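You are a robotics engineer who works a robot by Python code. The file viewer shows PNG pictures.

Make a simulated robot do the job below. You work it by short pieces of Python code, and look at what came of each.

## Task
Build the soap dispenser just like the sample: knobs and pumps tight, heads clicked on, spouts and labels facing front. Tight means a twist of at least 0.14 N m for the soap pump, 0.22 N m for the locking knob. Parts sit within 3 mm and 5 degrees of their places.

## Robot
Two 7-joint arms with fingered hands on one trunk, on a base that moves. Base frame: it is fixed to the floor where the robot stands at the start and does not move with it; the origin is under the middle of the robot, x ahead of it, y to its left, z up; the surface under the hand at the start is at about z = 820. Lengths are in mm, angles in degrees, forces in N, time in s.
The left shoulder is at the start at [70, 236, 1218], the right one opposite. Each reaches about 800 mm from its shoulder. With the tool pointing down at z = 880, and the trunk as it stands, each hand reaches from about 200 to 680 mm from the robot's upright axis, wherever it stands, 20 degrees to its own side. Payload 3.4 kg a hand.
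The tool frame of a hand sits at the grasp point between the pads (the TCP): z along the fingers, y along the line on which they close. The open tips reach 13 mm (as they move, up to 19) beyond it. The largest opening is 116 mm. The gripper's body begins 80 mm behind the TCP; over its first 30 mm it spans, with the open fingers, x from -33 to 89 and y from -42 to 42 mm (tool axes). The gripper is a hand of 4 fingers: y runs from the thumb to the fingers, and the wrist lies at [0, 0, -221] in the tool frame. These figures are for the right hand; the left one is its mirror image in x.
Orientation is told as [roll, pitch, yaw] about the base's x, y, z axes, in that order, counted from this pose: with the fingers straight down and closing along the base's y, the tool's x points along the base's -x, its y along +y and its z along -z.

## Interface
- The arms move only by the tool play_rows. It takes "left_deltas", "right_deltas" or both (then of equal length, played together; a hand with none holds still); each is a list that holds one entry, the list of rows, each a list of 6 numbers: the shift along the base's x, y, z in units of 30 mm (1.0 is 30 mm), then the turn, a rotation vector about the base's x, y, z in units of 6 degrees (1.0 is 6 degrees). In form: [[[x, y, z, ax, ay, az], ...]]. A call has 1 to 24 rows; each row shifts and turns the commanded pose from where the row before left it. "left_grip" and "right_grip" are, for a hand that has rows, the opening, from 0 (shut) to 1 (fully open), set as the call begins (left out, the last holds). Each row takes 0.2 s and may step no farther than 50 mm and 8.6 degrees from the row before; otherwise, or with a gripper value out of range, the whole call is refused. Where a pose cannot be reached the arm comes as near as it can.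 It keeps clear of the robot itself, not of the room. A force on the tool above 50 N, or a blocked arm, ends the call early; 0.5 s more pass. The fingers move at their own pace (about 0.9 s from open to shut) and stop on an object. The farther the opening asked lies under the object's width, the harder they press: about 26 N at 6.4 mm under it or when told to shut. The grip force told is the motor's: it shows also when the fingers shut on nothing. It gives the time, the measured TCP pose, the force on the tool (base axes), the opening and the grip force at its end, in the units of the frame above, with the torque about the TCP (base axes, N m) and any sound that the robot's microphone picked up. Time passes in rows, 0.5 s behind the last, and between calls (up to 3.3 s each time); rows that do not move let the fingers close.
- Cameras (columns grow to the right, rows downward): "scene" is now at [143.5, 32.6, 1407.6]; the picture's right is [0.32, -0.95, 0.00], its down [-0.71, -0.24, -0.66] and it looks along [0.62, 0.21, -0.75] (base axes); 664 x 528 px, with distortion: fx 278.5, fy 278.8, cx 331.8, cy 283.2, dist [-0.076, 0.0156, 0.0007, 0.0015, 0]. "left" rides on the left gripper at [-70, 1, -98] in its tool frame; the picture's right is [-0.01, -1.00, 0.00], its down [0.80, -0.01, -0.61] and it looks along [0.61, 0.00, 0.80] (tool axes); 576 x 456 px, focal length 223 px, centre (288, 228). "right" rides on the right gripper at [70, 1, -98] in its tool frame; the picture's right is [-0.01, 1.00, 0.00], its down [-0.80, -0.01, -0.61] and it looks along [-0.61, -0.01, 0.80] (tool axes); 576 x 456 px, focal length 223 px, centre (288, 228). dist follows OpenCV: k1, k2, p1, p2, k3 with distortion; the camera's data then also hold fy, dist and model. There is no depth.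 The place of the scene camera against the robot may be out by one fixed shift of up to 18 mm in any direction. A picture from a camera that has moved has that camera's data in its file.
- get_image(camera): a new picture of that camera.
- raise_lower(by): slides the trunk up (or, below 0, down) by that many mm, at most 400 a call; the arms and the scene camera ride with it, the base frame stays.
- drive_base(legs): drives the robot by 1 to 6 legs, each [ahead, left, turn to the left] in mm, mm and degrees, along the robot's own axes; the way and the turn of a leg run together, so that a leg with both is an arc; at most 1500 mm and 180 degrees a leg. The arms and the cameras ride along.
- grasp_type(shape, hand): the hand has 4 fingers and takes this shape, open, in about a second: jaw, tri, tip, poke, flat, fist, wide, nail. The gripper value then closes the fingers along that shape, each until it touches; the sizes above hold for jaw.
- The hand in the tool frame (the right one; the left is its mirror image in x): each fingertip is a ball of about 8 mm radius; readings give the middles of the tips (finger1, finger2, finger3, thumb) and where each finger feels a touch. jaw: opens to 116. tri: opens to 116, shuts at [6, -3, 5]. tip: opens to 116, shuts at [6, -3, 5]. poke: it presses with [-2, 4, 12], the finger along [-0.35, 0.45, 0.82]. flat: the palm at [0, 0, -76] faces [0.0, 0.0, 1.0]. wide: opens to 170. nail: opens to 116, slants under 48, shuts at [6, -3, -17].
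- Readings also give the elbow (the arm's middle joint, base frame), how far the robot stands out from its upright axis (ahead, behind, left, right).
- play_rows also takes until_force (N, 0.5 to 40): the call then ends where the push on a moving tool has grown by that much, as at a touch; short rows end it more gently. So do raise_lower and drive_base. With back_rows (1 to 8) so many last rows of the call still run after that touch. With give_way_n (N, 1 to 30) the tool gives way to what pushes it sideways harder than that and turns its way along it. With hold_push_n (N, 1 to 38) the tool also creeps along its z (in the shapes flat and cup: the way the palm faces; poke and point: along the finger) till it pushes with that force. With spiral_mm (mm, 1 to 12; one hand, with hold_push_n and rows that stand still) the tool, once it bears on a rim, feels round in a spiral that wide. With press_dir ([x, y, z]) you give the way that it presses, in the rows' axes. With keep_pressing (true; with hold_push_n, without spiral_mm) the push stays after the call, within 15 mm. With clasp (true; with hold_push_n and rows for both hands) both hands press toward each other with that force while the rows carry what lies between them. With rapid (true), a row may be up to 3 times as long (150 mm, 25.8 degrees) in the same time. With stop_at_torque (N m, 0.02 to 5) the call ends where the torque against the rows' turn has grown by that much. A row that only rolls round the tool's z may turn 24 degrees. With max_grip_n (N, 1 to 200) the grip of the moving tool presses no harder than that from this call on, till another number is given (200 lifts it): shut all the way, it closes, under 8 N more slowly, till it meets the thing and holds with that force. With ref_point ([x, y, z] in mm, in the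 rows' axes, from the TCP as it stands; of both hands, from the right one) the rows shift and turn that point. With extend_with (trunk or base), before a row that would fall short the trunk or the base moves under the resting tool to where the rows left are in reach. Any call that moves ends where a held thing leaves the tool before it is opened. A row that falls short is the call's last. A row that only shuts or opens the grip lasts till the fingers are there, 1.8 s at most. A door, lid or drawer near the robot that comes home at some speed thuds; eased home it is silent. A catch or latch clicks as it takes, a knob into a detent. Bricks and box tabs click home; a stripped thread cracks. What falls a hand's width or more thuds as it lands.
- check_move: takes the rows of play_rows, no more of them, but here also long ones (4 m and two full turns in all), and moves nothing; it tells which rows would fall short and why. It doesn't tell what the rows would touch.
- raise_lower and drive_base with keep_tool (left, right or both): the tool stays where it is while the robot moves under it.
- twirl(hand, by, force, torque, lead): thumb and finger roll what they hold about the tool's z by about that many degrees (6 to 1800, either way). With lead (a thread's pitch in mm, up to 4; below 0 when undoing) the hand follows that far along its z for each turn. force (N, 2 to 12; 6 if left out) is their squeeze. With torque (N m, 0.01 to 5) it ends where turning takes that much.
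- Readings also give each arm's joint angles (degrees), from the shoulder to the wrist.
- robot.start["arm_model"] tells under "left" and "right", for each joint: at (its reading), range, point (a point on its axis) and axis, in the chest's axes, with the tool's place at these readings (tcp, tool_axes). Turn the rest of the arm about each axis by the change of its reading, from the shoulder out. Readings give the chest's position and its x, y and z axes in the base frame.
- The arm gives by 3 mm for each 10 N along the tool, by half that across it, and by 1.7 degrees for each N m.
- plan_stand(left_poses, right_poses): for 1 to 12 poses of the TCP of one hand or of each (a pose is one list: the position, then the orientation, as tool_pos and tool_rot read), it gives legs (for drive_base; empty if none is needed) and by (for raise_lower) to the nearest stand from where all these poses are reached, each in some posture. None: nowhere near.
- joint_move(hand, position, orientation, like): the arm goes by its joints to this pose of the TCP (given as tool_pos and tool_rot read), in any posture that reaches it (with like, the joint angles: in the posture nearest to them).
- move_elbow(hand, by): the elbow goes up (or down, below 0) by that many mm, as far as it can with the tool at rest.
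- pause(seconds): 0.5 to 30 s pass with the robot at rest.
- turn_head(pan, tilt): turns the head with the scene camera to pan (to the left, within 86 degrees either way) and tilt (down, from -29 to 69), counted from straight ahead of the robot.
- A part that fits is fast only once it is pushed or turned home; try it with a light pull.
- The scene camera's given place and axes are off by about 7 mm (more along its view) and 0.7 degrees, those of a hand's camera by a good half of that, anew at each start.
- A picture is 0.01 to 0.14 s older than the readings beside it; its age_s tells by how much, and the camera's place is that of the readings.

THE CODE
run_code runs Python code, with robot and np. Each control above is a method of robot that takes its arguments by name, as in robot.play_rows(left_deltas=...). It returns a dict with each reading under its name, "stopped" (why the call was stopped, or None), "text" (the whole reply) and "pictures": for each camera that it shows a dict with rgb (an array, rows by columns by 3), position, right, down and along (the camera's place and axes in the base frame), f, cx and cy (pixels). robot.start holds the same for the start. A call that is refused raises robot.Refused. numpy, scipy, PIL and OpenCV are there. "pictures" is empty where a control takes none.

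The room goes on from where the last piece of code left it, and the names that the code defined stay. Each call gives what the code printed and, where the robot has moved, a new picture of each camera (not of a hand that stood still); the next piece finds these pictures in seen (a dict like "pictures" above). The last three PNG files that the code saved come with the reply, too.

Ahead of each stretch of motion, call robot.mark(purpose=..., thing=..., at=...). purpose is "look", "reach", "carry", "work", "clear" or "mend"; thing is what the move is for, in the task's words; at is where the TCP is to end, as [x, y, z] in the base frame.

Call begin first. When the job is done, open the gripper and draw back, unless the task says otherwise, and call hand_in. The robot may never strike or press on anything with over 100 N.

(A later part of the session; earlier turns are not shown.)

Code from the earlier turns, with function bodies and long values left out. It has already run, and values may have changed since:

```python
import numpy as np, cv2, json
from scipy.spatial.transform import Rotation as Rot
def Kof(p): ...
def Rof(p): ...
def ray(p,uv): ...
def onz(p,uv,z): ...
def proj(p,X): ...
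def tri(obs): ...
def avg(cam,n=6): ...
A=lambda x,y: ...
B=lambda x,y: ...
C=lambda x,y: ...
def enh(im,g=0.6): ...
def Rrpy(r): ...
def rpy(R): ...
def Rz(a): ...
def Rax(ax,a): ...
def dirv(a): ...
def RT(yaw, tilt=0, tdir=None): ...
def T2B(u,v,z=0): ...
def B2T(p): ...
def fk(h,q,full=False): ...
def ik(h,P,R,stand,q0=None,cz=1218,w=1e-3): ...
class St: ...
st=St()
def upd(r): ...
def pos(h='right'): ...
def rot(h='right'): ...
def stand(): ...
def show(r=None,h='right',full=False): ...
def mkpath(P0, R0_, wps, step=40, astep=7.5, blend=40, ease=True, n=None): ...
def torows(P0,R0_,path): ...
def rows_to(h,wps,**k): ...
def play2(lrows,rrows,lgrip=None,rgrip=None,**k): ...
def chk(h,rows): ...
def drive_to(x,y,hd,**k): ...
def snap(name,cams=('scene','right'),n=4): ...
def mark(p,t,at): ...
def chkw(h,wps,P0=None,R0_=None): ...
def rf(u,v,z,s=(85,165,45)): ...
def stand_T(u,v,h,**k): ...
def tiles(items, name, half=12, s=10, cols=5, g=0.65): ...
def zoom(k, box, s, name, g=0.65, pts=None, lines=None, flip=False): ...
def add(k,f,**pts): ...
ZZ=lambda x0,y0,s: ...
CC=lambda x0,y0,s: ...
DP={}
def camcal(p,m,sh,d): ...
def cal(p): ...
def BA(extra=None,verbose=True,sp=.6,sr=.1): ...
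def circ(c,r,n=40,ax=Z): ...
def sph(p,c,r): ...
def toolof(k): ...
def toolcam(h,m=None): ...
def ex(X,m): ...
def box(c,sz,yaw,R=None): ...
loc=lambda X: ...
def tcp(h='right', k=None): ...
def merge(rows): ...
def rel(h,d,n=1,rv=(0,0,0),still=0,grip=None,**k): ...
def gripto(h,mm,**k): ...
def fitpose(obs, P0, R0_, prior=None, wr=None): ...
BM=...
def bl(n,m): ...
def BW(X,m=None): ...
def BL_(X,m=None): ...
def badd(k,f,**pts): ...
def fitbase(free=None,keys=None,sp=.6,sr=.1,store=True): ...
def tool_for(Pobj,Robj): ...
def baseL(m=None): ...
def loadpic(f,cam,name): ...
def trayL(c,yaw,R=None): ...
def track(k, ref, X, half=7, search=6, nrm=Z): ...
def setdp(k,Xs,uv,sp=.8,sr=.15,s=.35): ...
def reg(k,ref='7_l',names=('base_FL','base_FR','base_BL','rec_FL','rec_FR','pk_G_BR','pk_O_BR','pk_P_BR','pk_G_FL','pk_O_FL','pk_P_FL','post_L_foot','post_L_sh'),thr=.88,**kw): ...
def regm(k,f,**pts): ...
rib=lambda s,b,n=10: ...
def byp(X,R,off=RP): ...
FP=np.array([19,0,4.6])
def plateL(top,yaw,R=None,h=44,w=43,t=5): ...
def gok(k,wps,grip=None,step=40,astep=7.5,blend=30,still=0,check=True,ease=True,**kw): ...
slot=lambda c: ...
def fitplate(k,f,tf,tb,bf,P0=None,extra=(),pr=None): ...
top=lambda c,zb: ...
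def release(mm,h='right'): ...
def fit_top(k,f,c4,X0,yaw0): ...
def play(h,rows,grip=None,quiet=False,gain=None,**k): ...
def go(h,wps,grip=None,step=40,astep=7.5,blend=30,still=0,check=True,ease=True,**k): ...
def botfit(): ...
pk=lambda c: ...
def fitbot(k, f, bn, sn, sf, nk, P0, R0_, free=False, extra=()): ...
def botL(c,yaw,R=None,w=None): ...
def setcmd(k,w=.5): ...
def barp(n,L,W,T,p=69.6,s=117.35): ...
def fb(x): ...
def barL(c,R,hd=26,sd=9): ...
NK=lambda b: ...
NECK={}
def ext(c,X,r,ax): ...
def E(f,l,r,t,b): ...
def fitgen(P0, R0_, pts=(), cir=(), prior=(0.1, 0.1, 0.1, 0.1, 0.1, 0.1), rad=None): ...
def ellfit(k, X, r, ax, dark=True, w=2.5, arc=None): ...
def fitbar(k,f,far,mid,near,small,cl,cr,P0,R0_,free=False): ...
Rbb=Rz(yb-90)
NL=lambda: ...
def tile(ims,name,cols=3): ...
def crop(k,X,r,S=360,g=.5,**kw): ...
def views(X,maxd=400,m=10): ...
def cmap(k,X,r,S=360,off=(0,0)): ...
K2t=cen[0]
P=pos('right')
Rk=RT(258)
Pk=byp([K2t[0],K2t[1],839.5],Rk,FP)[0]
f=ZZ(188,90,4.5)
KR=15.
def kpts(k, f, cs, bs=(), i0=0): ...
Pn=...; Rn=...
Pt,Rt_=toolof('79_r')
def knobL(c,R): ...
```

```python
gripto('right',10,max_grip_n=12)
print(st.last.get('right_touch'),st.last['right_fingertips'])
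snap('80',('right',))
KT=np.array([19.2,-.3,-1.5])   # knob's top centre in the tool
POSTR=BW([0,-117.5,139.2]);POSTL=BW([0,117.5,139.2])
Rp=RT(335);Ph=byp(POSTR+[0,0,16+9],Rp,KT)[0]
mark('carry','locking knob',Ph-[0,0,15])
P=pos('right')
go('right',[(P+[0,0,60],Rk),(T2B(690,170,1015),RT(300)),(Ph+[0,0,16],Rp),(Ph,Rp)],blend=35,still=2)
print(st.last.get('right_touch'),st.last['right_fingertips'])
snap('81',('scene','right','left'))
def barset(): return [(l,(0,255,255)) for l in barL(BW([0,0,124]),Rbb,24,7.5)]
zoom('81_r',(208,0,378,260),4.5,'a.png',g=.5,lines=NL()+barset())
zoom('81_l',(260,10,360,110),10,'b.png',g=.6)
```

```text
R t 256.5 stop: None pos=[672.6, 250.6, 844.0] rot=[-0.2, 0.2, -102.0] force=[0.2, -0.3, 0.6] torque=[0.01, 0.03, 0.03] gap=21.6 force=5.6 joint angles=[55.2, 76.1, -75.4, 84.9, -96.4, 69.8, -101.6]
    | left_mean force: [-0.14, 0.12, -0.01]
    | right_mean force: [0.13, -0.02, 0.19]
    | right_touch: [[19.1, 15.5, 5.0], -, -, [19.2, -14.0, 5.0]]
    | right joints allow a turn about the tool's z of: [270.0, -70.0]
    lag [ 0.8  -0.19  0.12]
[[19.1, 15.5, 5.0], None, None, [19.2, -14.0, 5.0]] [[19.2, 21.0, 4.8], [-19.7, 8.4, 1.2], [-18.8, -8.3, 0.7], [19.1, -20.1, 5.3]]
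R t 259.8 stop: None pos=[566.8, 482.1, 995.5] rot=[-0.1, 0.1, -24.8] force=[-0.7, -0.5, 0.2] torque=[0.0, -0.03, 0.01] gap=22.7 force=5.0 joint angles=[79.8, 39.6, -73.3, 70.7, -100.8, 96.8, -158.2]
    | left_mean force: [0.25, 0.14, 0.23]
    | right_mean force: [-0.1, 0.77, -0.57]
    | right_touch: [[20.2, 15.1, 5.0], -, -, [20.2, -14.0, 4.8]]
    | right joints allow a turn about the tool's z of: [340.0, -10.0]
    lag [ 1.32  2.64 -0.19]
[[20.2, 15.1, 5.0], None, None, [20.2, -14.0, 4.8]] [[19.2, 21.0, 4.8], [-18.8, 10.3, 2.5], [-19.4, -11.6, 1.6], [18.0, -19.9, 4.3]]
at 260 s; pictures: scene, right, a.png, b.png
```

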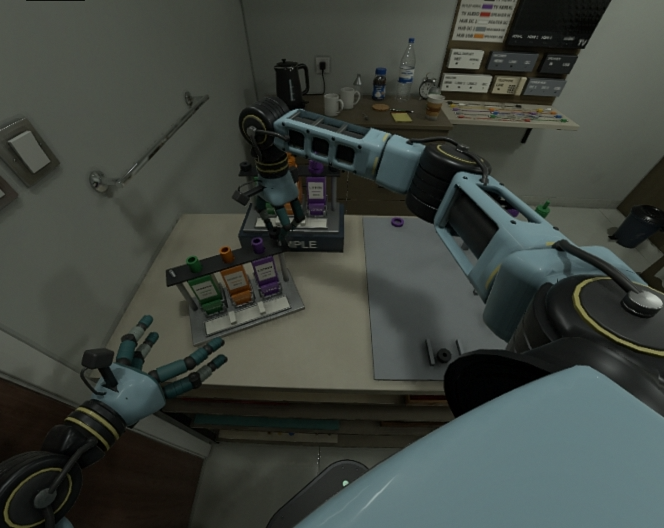

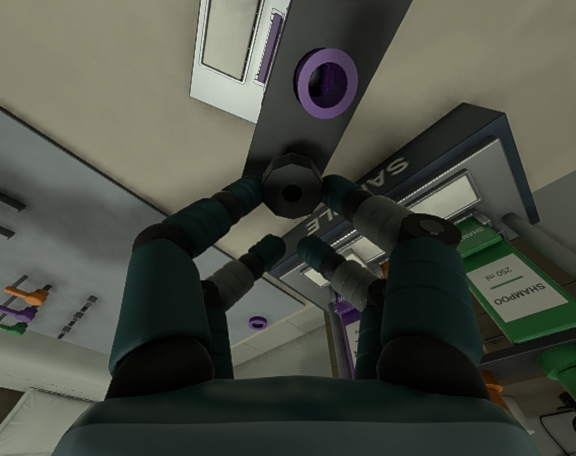

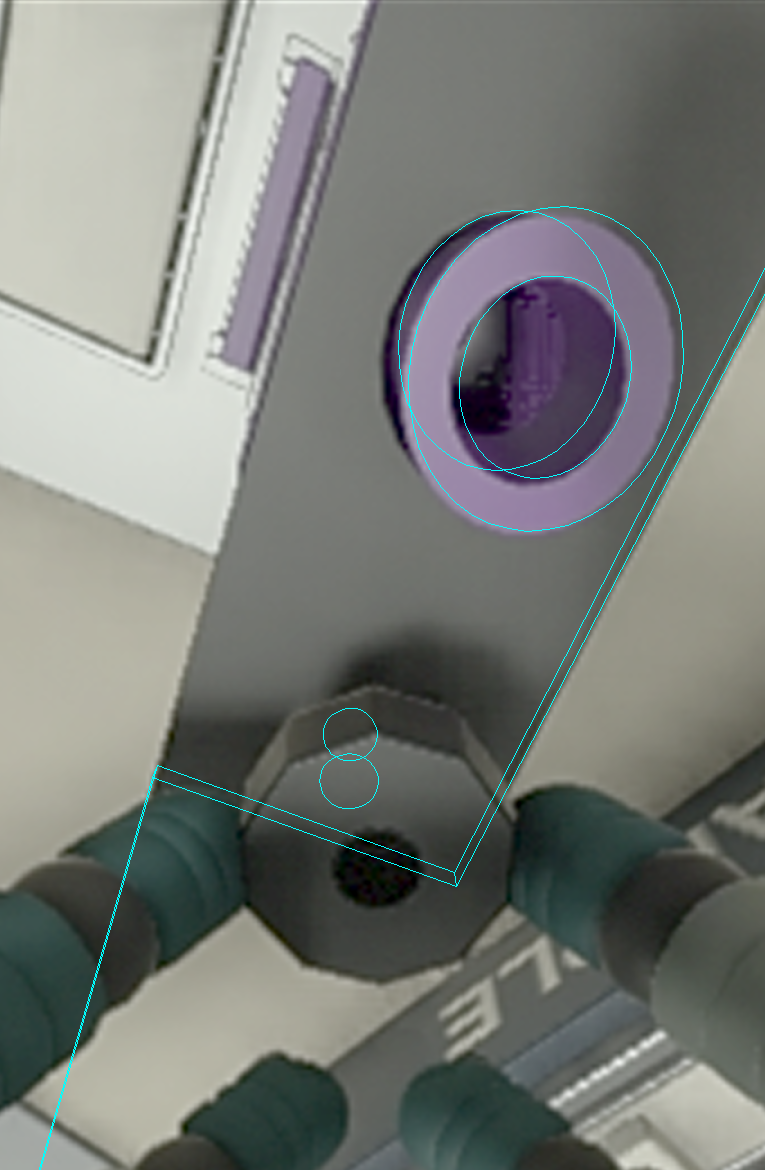

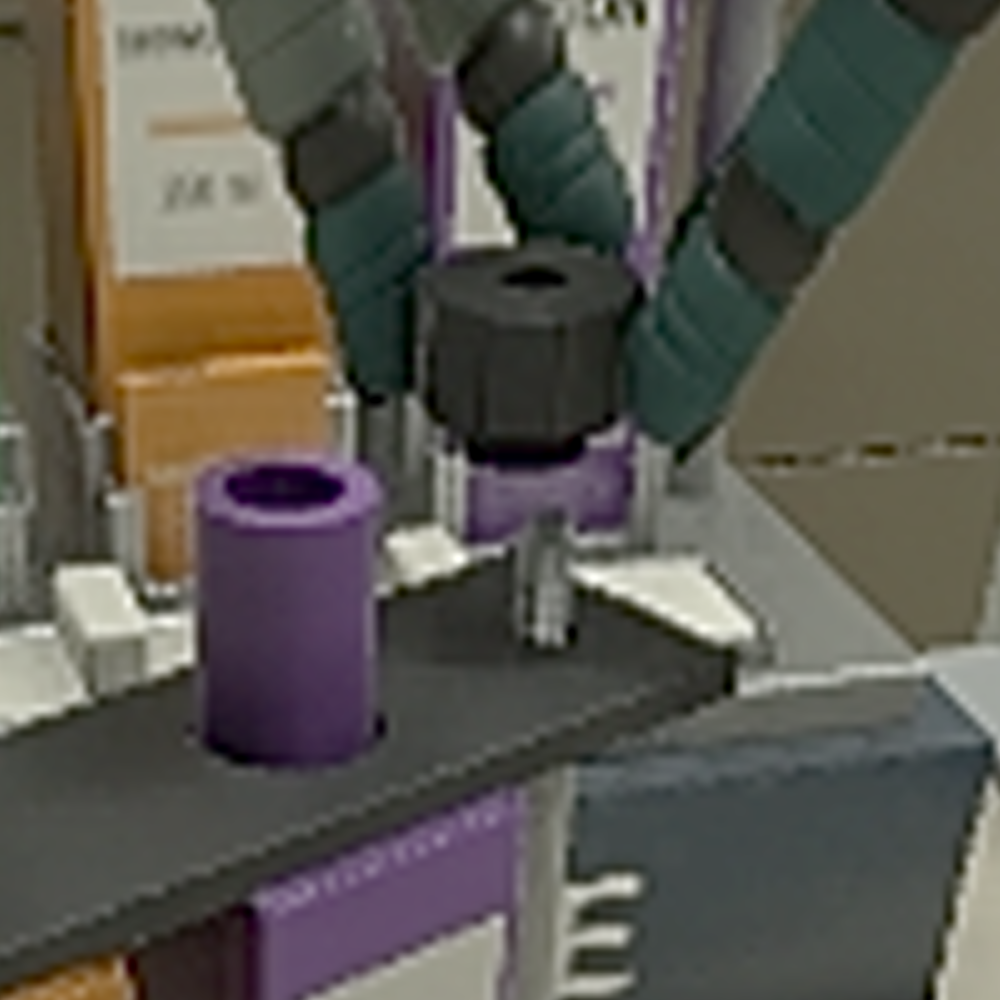

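```python
f=ZZ(208,0,4.5);fl=ZZ(260,10,10)
Pt,Rt_=toolof('81_r')
kp=kpts('81_r',f,[(378,735),(455,757),(508,815),(513,893),(459,961),(381,984),(304,966),(246,910),(244,830),(288,767)],[(0,(377,686)),(1,(456,707)),(-1,(290,715))]);kc=[('81_r',(0,0,0),4.6,E(f,333,423,827,909))]
Pn,Rn=fitgen(Pt+Rt_@KT,Rz(155),pts=kp,cir=kc,prior=(.02,.02,.3,.05,.05,0))
print('in tool',Rt_.T@(Pn-Pt),Rot.from_matrix(Rz(155).T@Rn).as_rotvec(degrees=True))
zoom('81_r',(238,130,338,230),9,'a.png',g=.45,lines=knobL(Pn,Rn))
zoom('81_r',(168,0,378,180),5,'b.png',g=.6,lines=baseL()+barset())
zoom('81_l',(270,20,350,100),12,'c.png',g=.55,lines=knobL(Pn,Rn)+NL()+[circ(Pn-16*Rn[:,2],8.5)])
```

```text
res [-1.1 -0.8  1.8 -0.4  1.4  1.5 -0.6  1.3  0.  -0.8  0.3 -0.7  0.2 -0.5  0.9 -0.1 -0.9  0.8 -0.6 -0.9 -1.3  0.3 -0.5  0.6  0.3  0.5  0.5 -0.4  0.2 -1.1] rad 0.0
in tool [20.51  0.84 -0.98] [ 0.15 -0.79  1.95]
at 260 s; pictures: a.png, b.png, c.png
```

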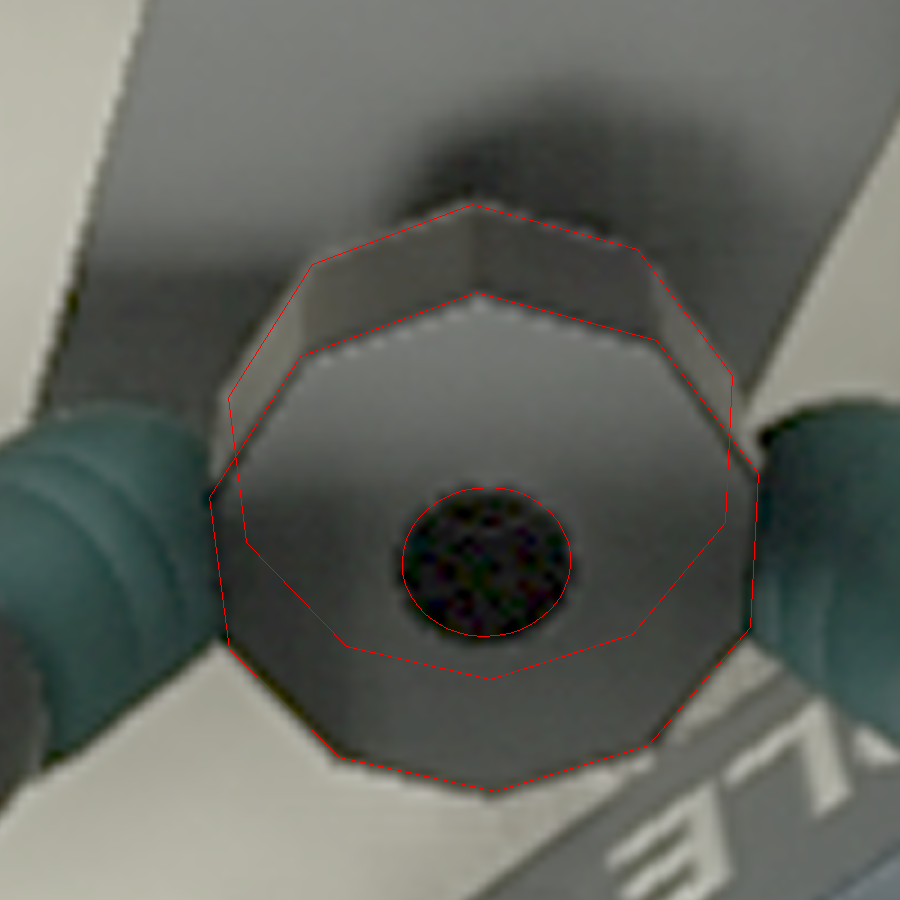

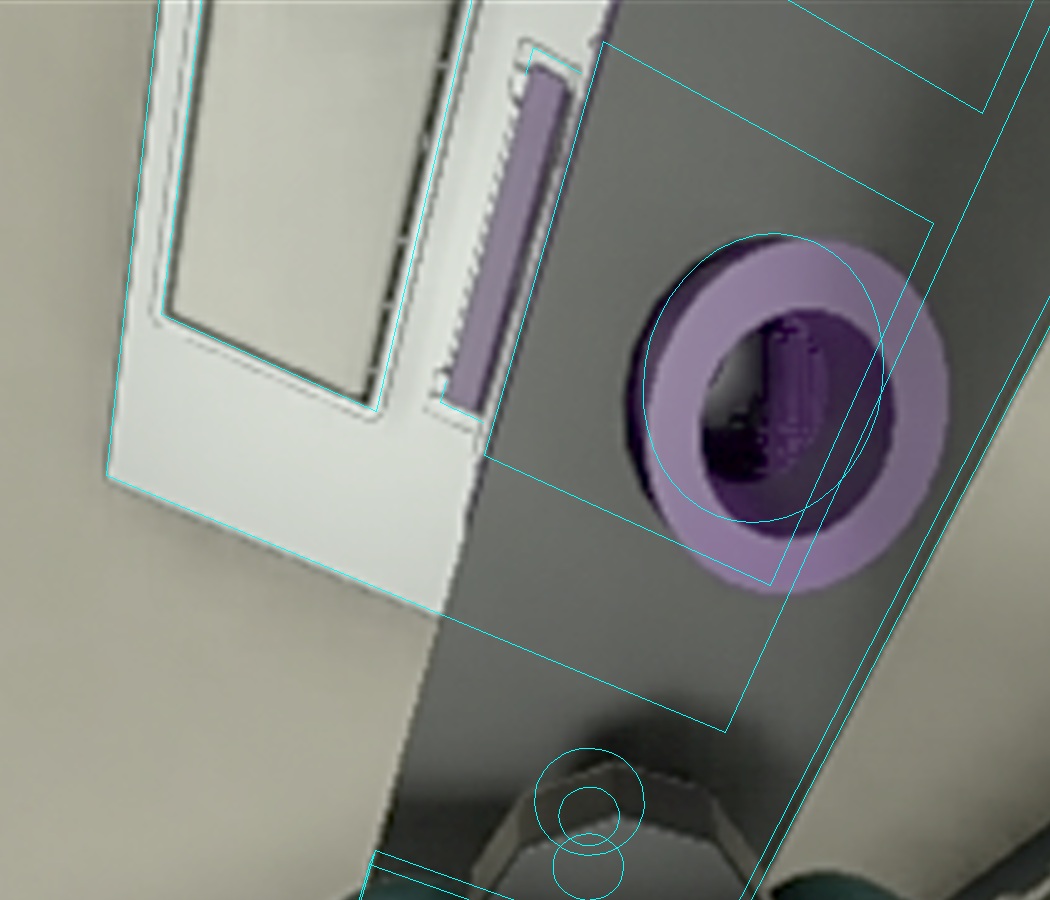

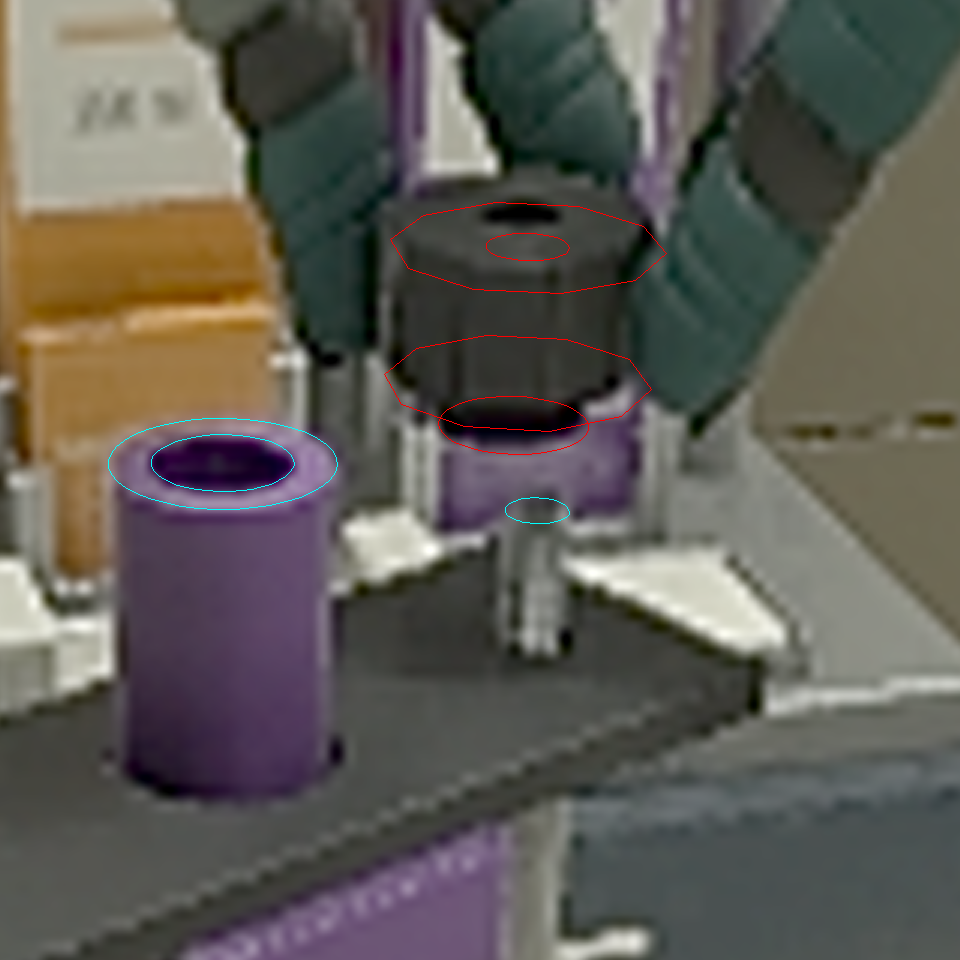

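```python
fl=ZZ(270,20,12);f9=ZZ(238,130,9);f5=ZZ(168,0,5)
setdp('81_l',BW([[0,-117.5,139.2],[0,-117.5,124],NECK['P']]),np.array([fl(540,505),fl(536,645),fl(223,464)]))
setdp('81_r',np.array([BW(bl('base_FR',BM)),BW(bl('rec_FR',BM)),BW(bl('rec_BR',BM)),BW(NECK['P'])]),np.array([f5(107,477),f5(160,317),f5(374,412),proj(cal('81_r'),BW(NECK['P']))+[-1.2,1.0]]))
X,e=tri([(cal('81_r'),f9(484,566)),(cal('81_l'),fl(521,214))]);print(BL_(X),e)
Pt,Rt_=toolof('81_r');print('in tool',Rt_.T@(X-Pt),'err',X-POSTR,'lag',Pt-st.cmd[0],pos('right')-st.cmd[0])
cs_=np.array([f9(*u) for u in[(477,302),(660,342),(760,475),(750,630),(652,745),(493,797),(337,758),(225,645),(209,495),(300,357)]]);Y=onz(cal('81_r'),cs_,X[2])-X;print(np.hypot(Y[:,0],Y[:,1]).round(1))
```

```text
reg 81_l 3 pts [-0.02  0.09 -0.04  0.08  0.07  0.02] rms 0.46
reg 81_r 4 pts [-0.21  0.53  0.28 -0.02 -0.03 -0.02] rms 0.18
[   2.45 -113.6   166.01] [array([ 0.5, -0.3]), array([ 0.2, -0.1])]
in tool [21.84  0.91 -3.36] err [-0.85  4.53 26.81] lag [ 0.84  1.93 -0.03] [1.25 3.05 0.04]
[14.1 14.5 14.5 14.5 14.6 14.9 14.8 14.9 14.8 14.6]
at 260 s; pictures: none, as the robot has not moved
```

```python
KT=Rt_.T@(X-Pt)
d=-(X-POSTR);d[2]=-6.5;d[:2]+=0.5*(Pt-st.cmd[0])[:2]
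rel('right',d,2,still=1)
snap('82',('right','left'))
def autoreg(k,ref,Xs,thr=.85):
    DP.pop(k,None);A=[];U=[]
    for X in Xs:
        try: u,s=track(k,ref,X)
        except Exception as e: continue
        if s>thr: A.append(X);U.append(u)
    if len(A)>=2: setdp(k,np.array(A),np.array(U))
    else: print('autoreg failed',k)
XR=[BW(bl('base_FR',BM)),BW(bl('rec_FR',BM)),BW(bl('rec_BR',BM)),BW(NECK['P'])]
autoreg('82_r','81_r',XR)
XL=[BW(NECK['P']),BW(NECK['O']),BW(NECK['G']),POSTL,BW([-23.8,-133.5,124])]
autoreg('82_l','81_l',XL)
Pt,Rt_=toolof('82_r');X=Pt+Rt_@KT;print('err',X-POSTR,'lag',Pt-st.cmd[0])
KR=14.7
zoom('82_l',(270,20,350,100),12,'c.png',g=.55,lines=knobL(X,Rn)+NL()+[circ(X-17.5*Rn[:,2],8.5)])
```

```text
R t 260.7 stop: None pos=[567.5, 475.7, 989.7] rot=[-0.1, 0.0, -25.1] force=[0.0, 0.0, 0.3] torque=[0.0, -0.01, 0.0] gap=23.1 force=5.3 joint angles=[78.9, 40.9, -73.4, 72.3, -100.9, 96.1, -157.8]
    | right_touch: [[20.4, 15.4, 4.5], -, -, [19.7, -13.3, 4.0]]
    | right joints allow a turn about the tool's z of: [340.0, -10.0]
    lag [-0.03  0.25  0.46]
reg 82_r 3 pts [ 0.42  0.25 -0.1   0.04 -0.06 -0.01] rms 0.06
reg 82_l 5 pts [ 0.22  0.14 -0.11  0.07  0.06 -0.  ] rms 0.08
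err [-0.65 -0.36 20.46] lag [-0.21  0.53 -0.03]
at 261 s; pictures: scene, right, c.png
```

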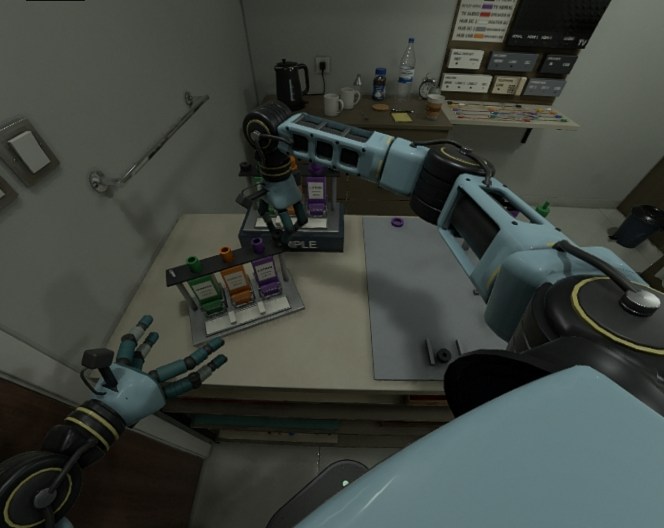

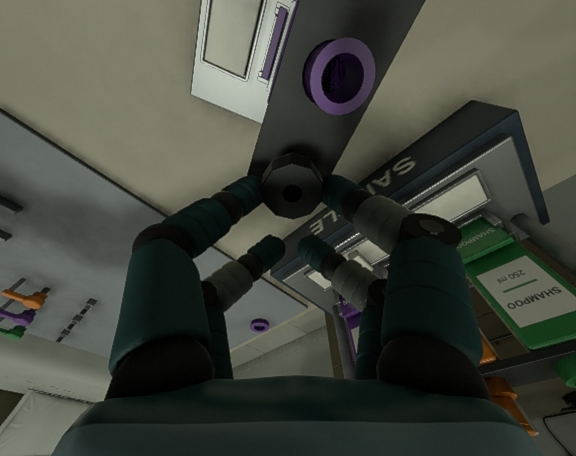

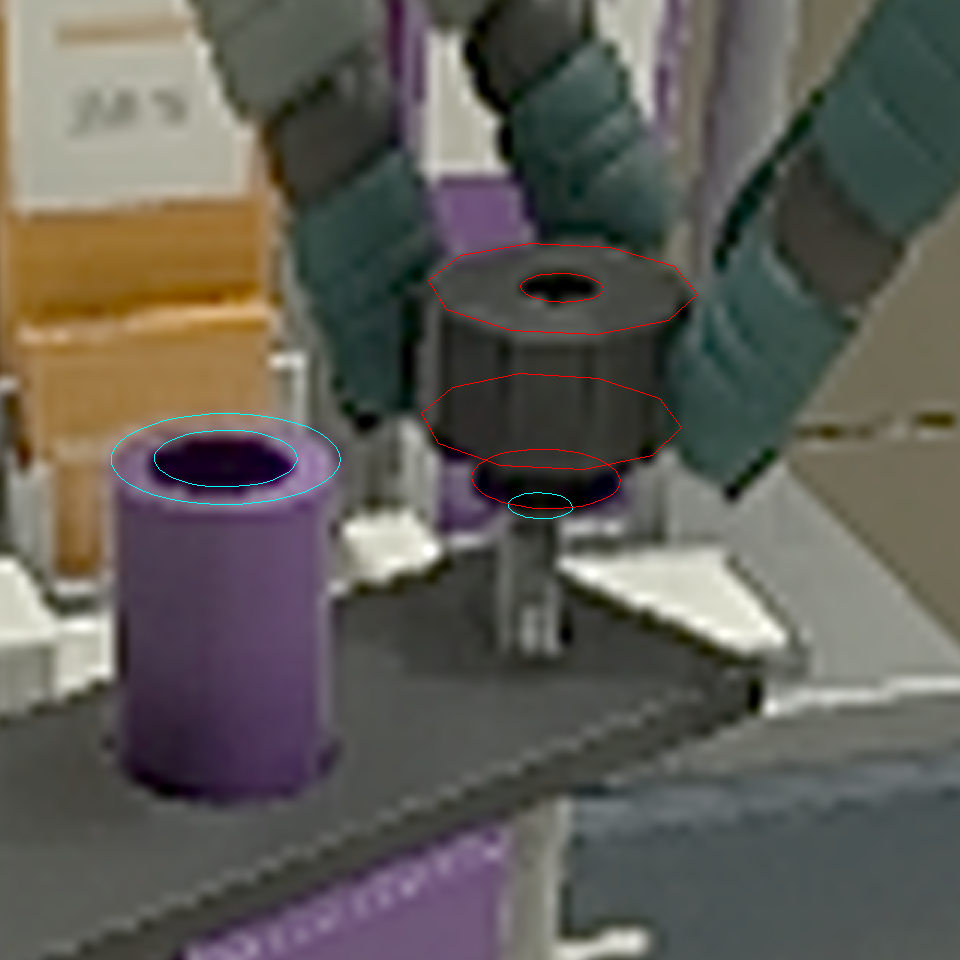

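```python
play('right',[[.6/30,.6/30,-1/30,0,0,0]]+[[0,0,-1.5/30,0,0,0]]*12,until_force=2)
print(st.last.get('right_touch'))
snap('83',('right','left'))
autoreg('83_r','81_r',XR);autoreg('83_l','81_l',XL)
Pt,Rt_=toolof('83_r');X=Pt+Rt_@KT;print('err',X-POSTR)
zoom('83_l',(270,20,350,100),12,'c.png',g=.55,lines=knobL(X,Rn)+NL()+[circ(X-18*Rn[:,2],8.5)])
zoom('83_r',(238,130,338,230),9,'a.png',g=.45,lines=knobL(X,Rn))
```

```text
R t 263.3 stop: stopped in row 11 (right hand): the force on the tool changed by as much as was asked; the commanded pose now lies on the row's line, as far along as the tool got pos=[567.9, 476.7, 977.2] rot=[-0.1, 0.1, -25.1] force=[-1.8, -0.3, 0.9] torque=[0.0, 0.01, 0.0] gap=22.3 force=6.9 joint angles=[77.9, 40.6, -73.8, 71.7, -101.2, 94.8, -158.2]
    | right_touch: [[19.6, 15.2, 4.0], -, -, [20.1, -13.9, 4.0]]
    | right joints allow a turn about the tool's z of: [340.0, -10.0]
    | stopped in row 11 (right hand): the force on the tool changed by as much as was asked; the commanded pose now lies on the row's line, as far along as the tool got
[[19.6, 15.2, 4.0], None, None, [20.1, -13.9, 4.0]]
reg 83_r 3 pts [ 0.2   0.46 -0.17  0.08 -0.03 -0.02] rms 0.06
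reg 83_l 5 pts [ 0.02  0.11 -0.11  0.02  0.04  0.  ] rms 0.07
err [0.01 0.09 9.55]
at 263 s; pictures: scene, right, c.png, a.png
```

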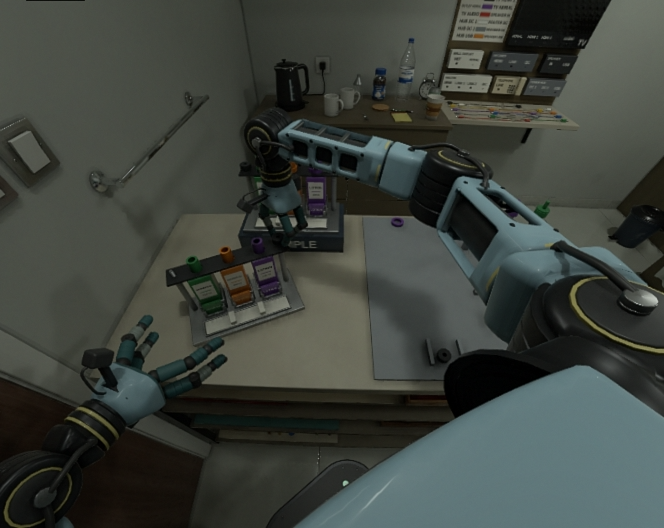

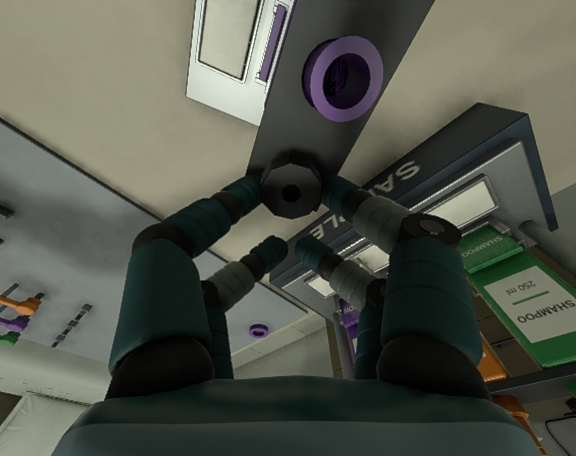

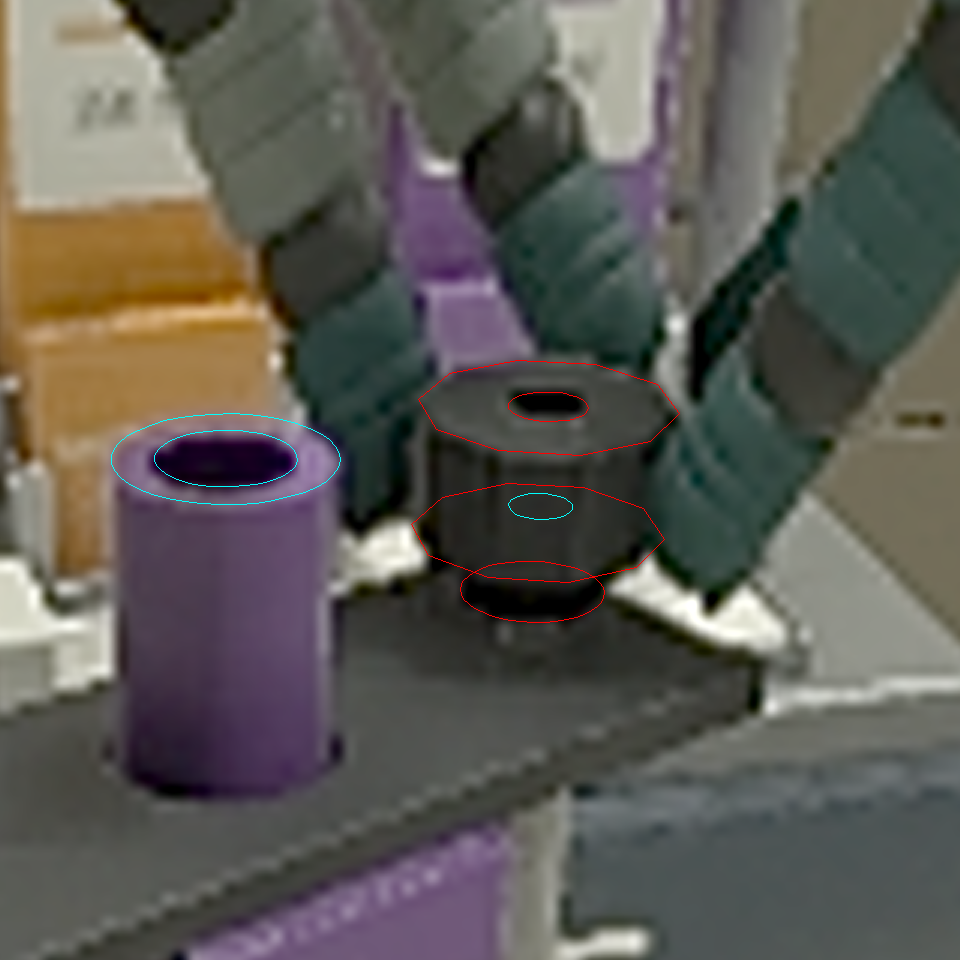

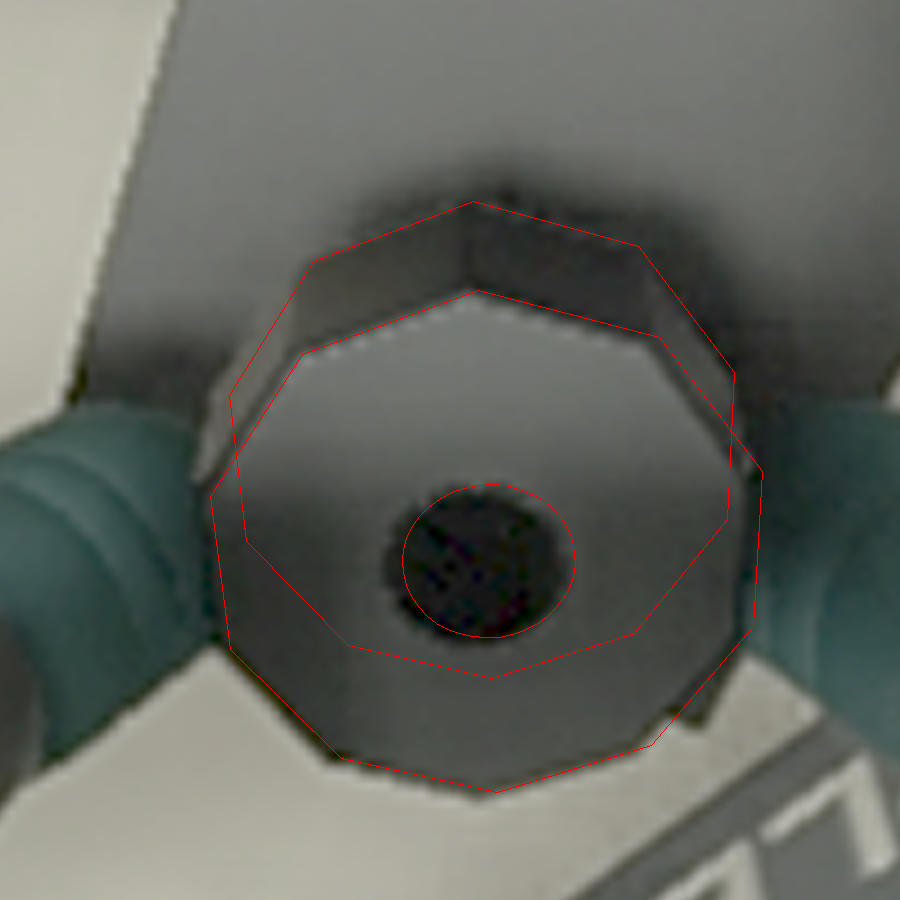

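```python
mark('work','locking knob',pos('right')-[0,0,7])
play('right',[[-.5/30,-.4/30,-1/30,0,0,0]]+[[0,0,-1./30,0,0,0]]*5,until_force=3)
snap('84',('right','left'))
z0=pos('right')[2]
r=robot.twirl(hand='right',by=18,force=6,torque=0.15,lead=1.25);upd(r);st.cmd=tcp();print(r['text'])
snap('85',('right','left'))
tile([zoom(k,(218,130,368,280),3.5,None,g=.45) for k in('84_r','85_r')]+[zoom(k,(270,20,350,100),6.5,None,g=.55) for k in('84_l','85_l')],'a.png',cols=2)
```

```text
R t 264.6 stop: stopped in row 4 (right hand): the force on the tool changed by as much as was asked; the commanded pose now lies on the row's line, as far along as the tool got pos=[567.9, 476.4, 977.4] rot=[-0.1, 0.0, -25.1] force=[0.0, 0.2, 0.4] torque=[-0.04, -0.01, 0.01] gap=20.3 force=9.3 joint angles=[77.9, 40.8, -73.8, 71.8, -101.2, 94.8, -158.1]
    | right_touch: [[19.9, 14.4, 4.7], -, -, [20.1, -14.1, 4.5]]
    | right joints allow a turn about the tool's z of: [340.0, -10.0]
    | stopped in row 4 (right hand): the force on the tool changed by as much as was asked; the commanded pose now lies on the row's line, as far along as the tool got
time: 278.5
left_tool_pos: [253.1, 505.7, 1003.4]
left_tool_rot: [0.5, -71.9, 2.2]
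left_contact_force: [-0.3, 0.6, -0.8]
left_mean force: [0.06, -0.04, -0.09]
left_wrist_torque: [0.0, 0.02, 0.04]
left_finger_gap: 115.9
left_grasp_force: 0.1
left_shape: jaw
left_fingertips: [[-18.8, 66.1, 5.5], [19.3, 66.0, 4.8], [19.8, -65.7, 5.0], [-19.4, -66.1, 4.2]]
left_joint angles: [-9.2, 16.9, -17.5, 133.0, -132.0, 53.0, -120.8]
left_elbow: [-198.3, 348.8, 955.7]
right_tool_pos: [562.8, 472.2, 976.6]
right_tool_rot: [-0.3, -0.2, -58.2]
right_contact_force: [-4.4, -2.3, -1.0]
right_mean force: [-1.88, -1.53, -0.18]
right_wrist_torque: [0.0, -0.04, 0.07]
right_finger_gap: 32.6
right_grasp_force: 0.0
right_shape: tip
right_fingertips: [[18.2, 23.6, 5.7], [-18.5, 24.3, 4.9], [-18.7, -24.1, 5.2], [18.5, -25.8, 5.5]]
right_touch: [-, -, -, [18.2, -19.8, 5.1]]
right_joint angles: [76.8, 41.2, -72.4, 73.2, -101.9, 95.7, -124.2]
right_elbow: [521.5, 171.9, 1176.7]
trunk travel left (down, up): [-727.0, 213.0]
robot x, y, heading: [30.5, 141.6, 57.5]
stands out: [634.0, 263.0, 371.0, 467.0]
chest position: [34.8, 138.6, 1219.3]
chest axes: [[0.5354, 0.8446, -0.0014], [-0.8446, 0.5354, 0.0001], [0.0008, 0.0011, 1.0]]
head pan, tilt: [-38.0, 50.0]
fingers rolled: 18.0
strokes: 2
at 279 s; pictures: scene, right, a.png
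```

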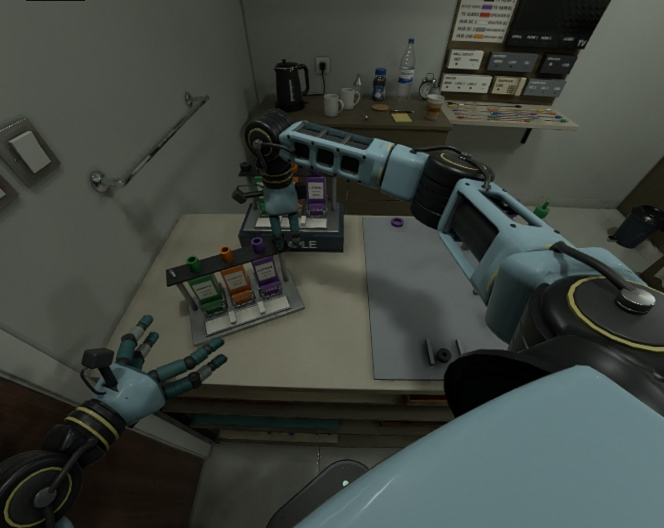

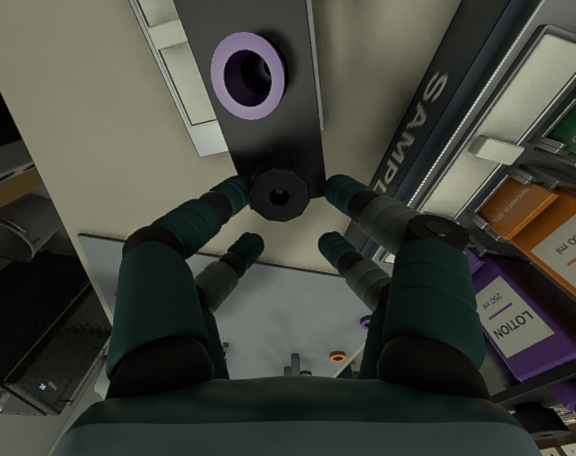

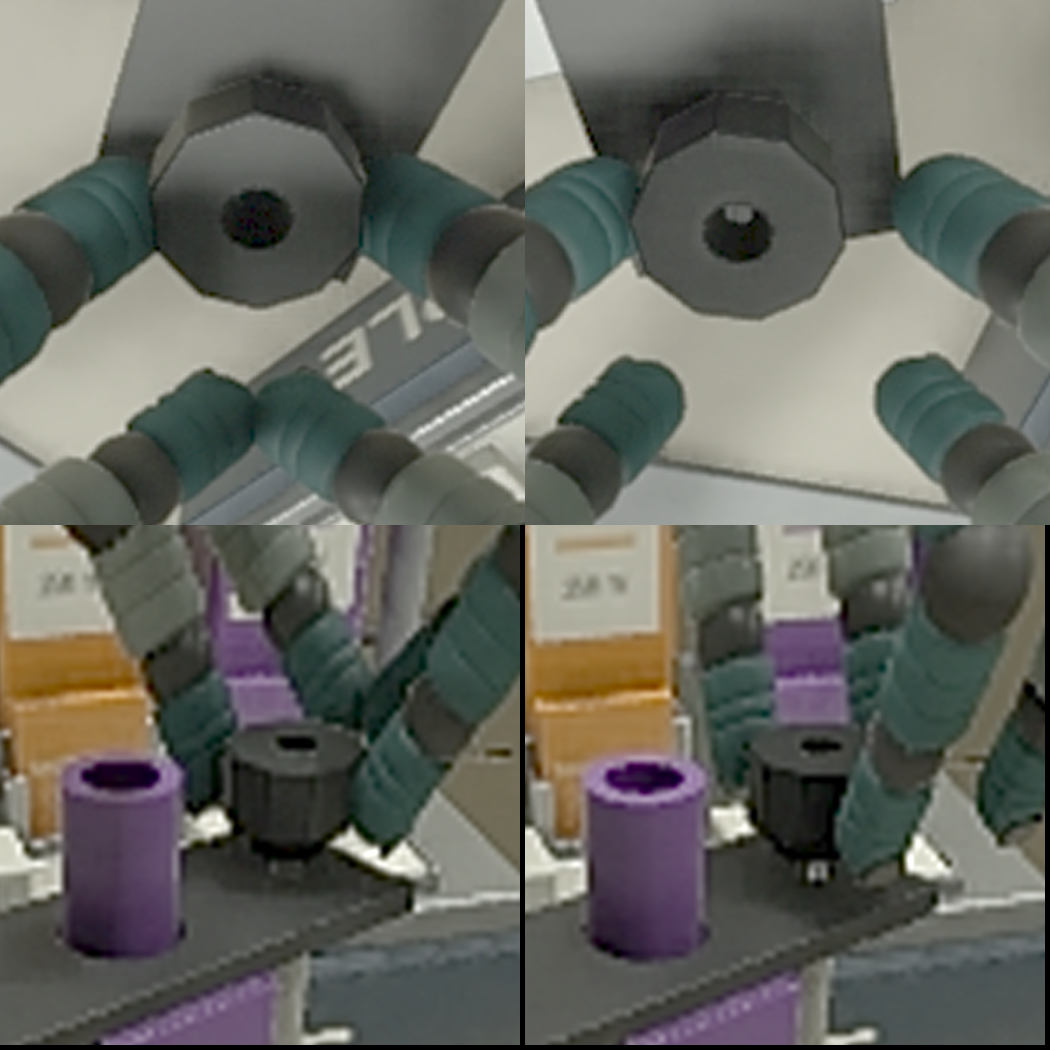

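```python
AX=np.array([548.1,486.0,0]);KP=np.array([19.2,0,0])
def at_axis(ax,yaw,z): R=RT(yaw);return (np.array([ax[0],ax[1],z])-R@KP,R)
def yawnow(): R=rot('right');return np.degrees(np.arctan2(-R[1,0],-R[0,0]))%360
print(yawnow())
try: print(robot.check_move(right_deltas=[[[0,0,0,0,0,2.5]]],ref_point=(rot('right')@KP).tolist())['text'][:200])
except Exception as e: print('E',e)
ZK=976.3
go('right',[at_axis(AX,y,ZK) for y in(306,320,333,345)],grip=37/116,blend=4,ease=False)
print(st.last.get('right_touch'))
snap('86',('right','left'))
tile([zoom('86_r',(218,130,368,280),3.5,None,g=.45),zoom('86_l',(270,20,350,100),6.5,None,g=.55)],'a.png',cols=2)
```

```text
301.8
every row is in reach
right fingertips at the last pose, as now bent (base frame): [[572.0, 506.0, 972.0], [600.0, 480.0, 972.0], [567.0, 445.0, 972.0], [538.0, 470.0, 972.0]]
R t 280.2 stop: None pos=[570.0, 480.0, 977.8] rot=[-0.1, 0.3, -15.4] force=[0.7, -0.1, -0.2] torque=[0.02, 0.03, 0.03] gap=35.6 force=0.0 joint angles=[78.5, 39.7, -74.4, 69.6, -100.9, 94.3, -168.9]
    | right joints allow a turn about the tool's z of: [350.0, 0.0]
    lag [ 3.32 -0.38  0.94]
None
at 280 s; pictures: scene, right, a.png
```

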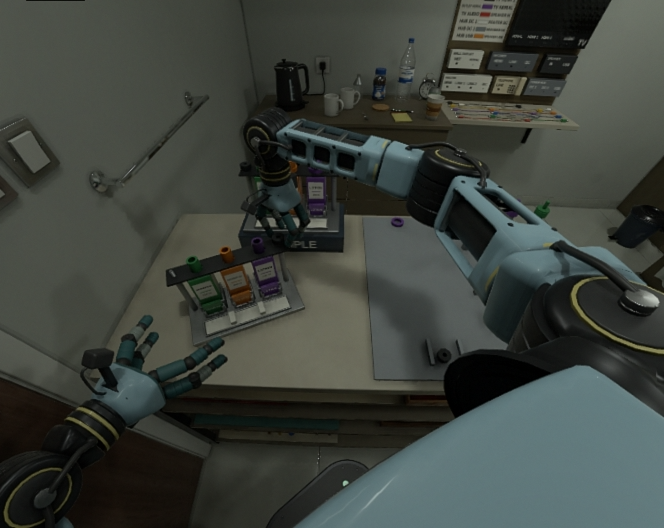

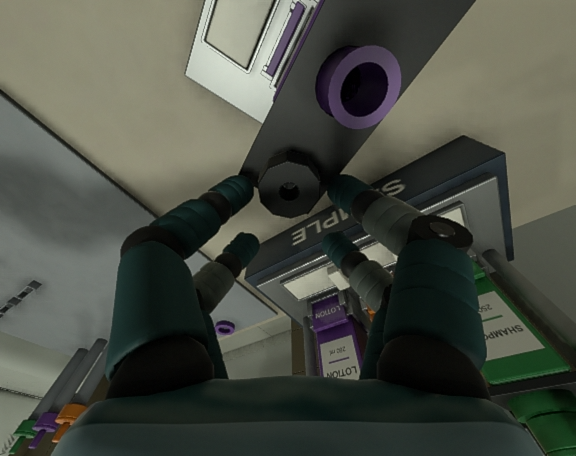

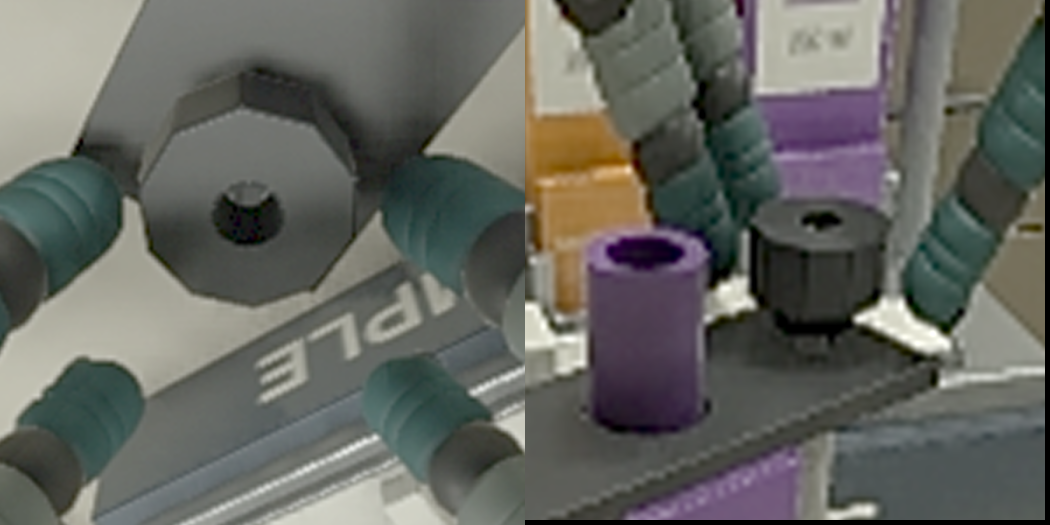

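```python
def axis_now(): return pos('right')+rot('right')@KP
def turn(ang,grip=None,pre=1,dz=0.,shift=(0,0,0),per=12.,**k):
    n=int(np.ceil(abs(ang)/per));sh=np.array(shift,float)
    rows=[[0]*6]*pre
    if pre and np.any(sh): rows=[np.r_[sh/30/pre,0,0,0].tolist()]*pre
    rows=rows+[[0,0,0,0,0,ang/n/6]]*n
    if dz: rows=rows[:pre]+[[0,0,dz/30/n,0,0,ang/n/6]]*n
    g={} if grip is None else {'right_grip':grip/116}
    r=robot.play_rows(right_deltas=[rows],ref_point=(rot('right')@KP).tolist(),**g,**k);upd(r);st.cmd=None
    snd=[l for l in r['text'].split('\n') if any(w in l.lower() for w in('sound','click','heard','crack','thud','micro'))]
    print('t%.0f yaw %.1f ax %s F %s T %s gap %.1f gf %.1f j7 %.0f'%(r['time'],yawnow(),(axis_now()-AX).round(1),r['right_contact_force'],r['right_wrist_torque'],r['right_finger_gap'],r['right_grasp_force'],r['right_joint angles'][6]),r['stopped'] or '',snd)
    return r
try: r=turn(-90,grip=8,pre=3,shift=(-2.3,.6,-1.8),max_grip_n=10,stop_at_torque=0.15)
except robot.Refused as e: print('refused',e)
print(st.last.get('right_touch'))
snap('87',('right','left'))
tile([zoom('87_r',(218,130,368,280),3.5,None,g=.45),zoom('87_l',(270,20,350,100),6.5,None,g=.55)],'a.png',cols=2)
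```

```text
refused row 4 steps farther than a row can; nothing moved
None
at 280 s; pictures: scene, a.png
```

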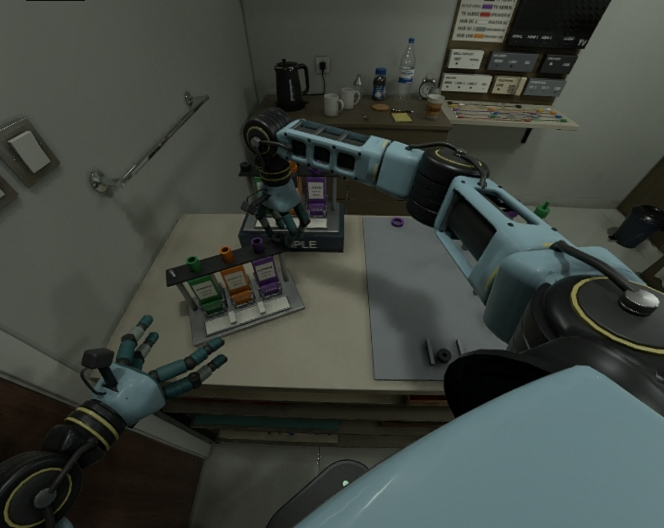

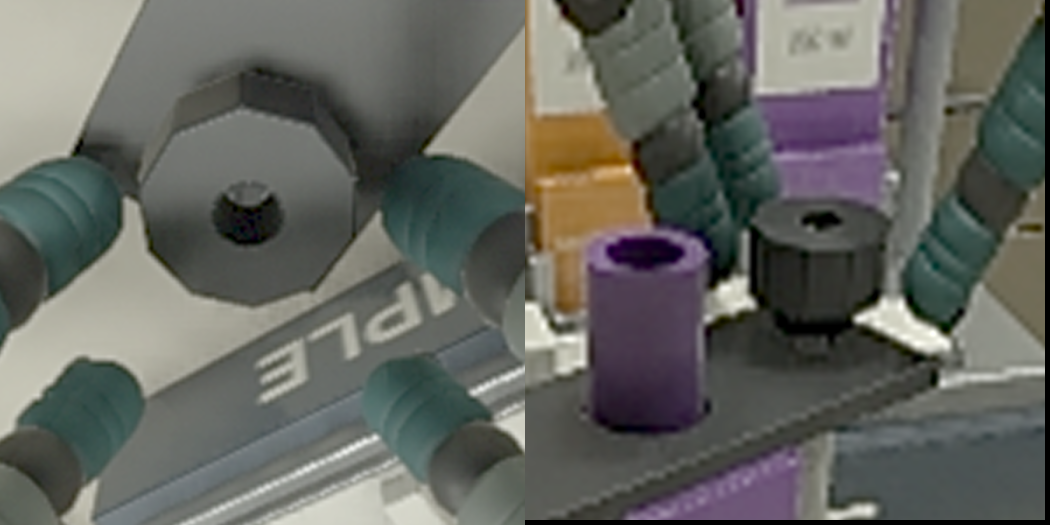

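```python
r=turn(-90,grip=8,pre=3,shift=(-2.3,.6,-1.8),per=8.5,max_grip_n=10,stop_at_torque=0.15)
print(st.last.get('right_touch'))
snap('87',('right','left'))
tile([zoom('87_r',(218,130,368,280),3.5,None,g=.45),zoom('87_l',(270,20,350,100),6.5,None,g=.55)],'a.png',cols=2)
```

```text
t284 yaw 255.1 ax [  0.   -1.5 974.9] F [-2.1, -6.9, 1.0] T [0.0, -0.02, 0.03] gap 22.3 gf 10.1 j7 -73  []
[[20.2, 14.9, 3.8], None, None, [18.9, -13.9, 3.8]]
at 284 s; pictures: scene, right, a.png
```

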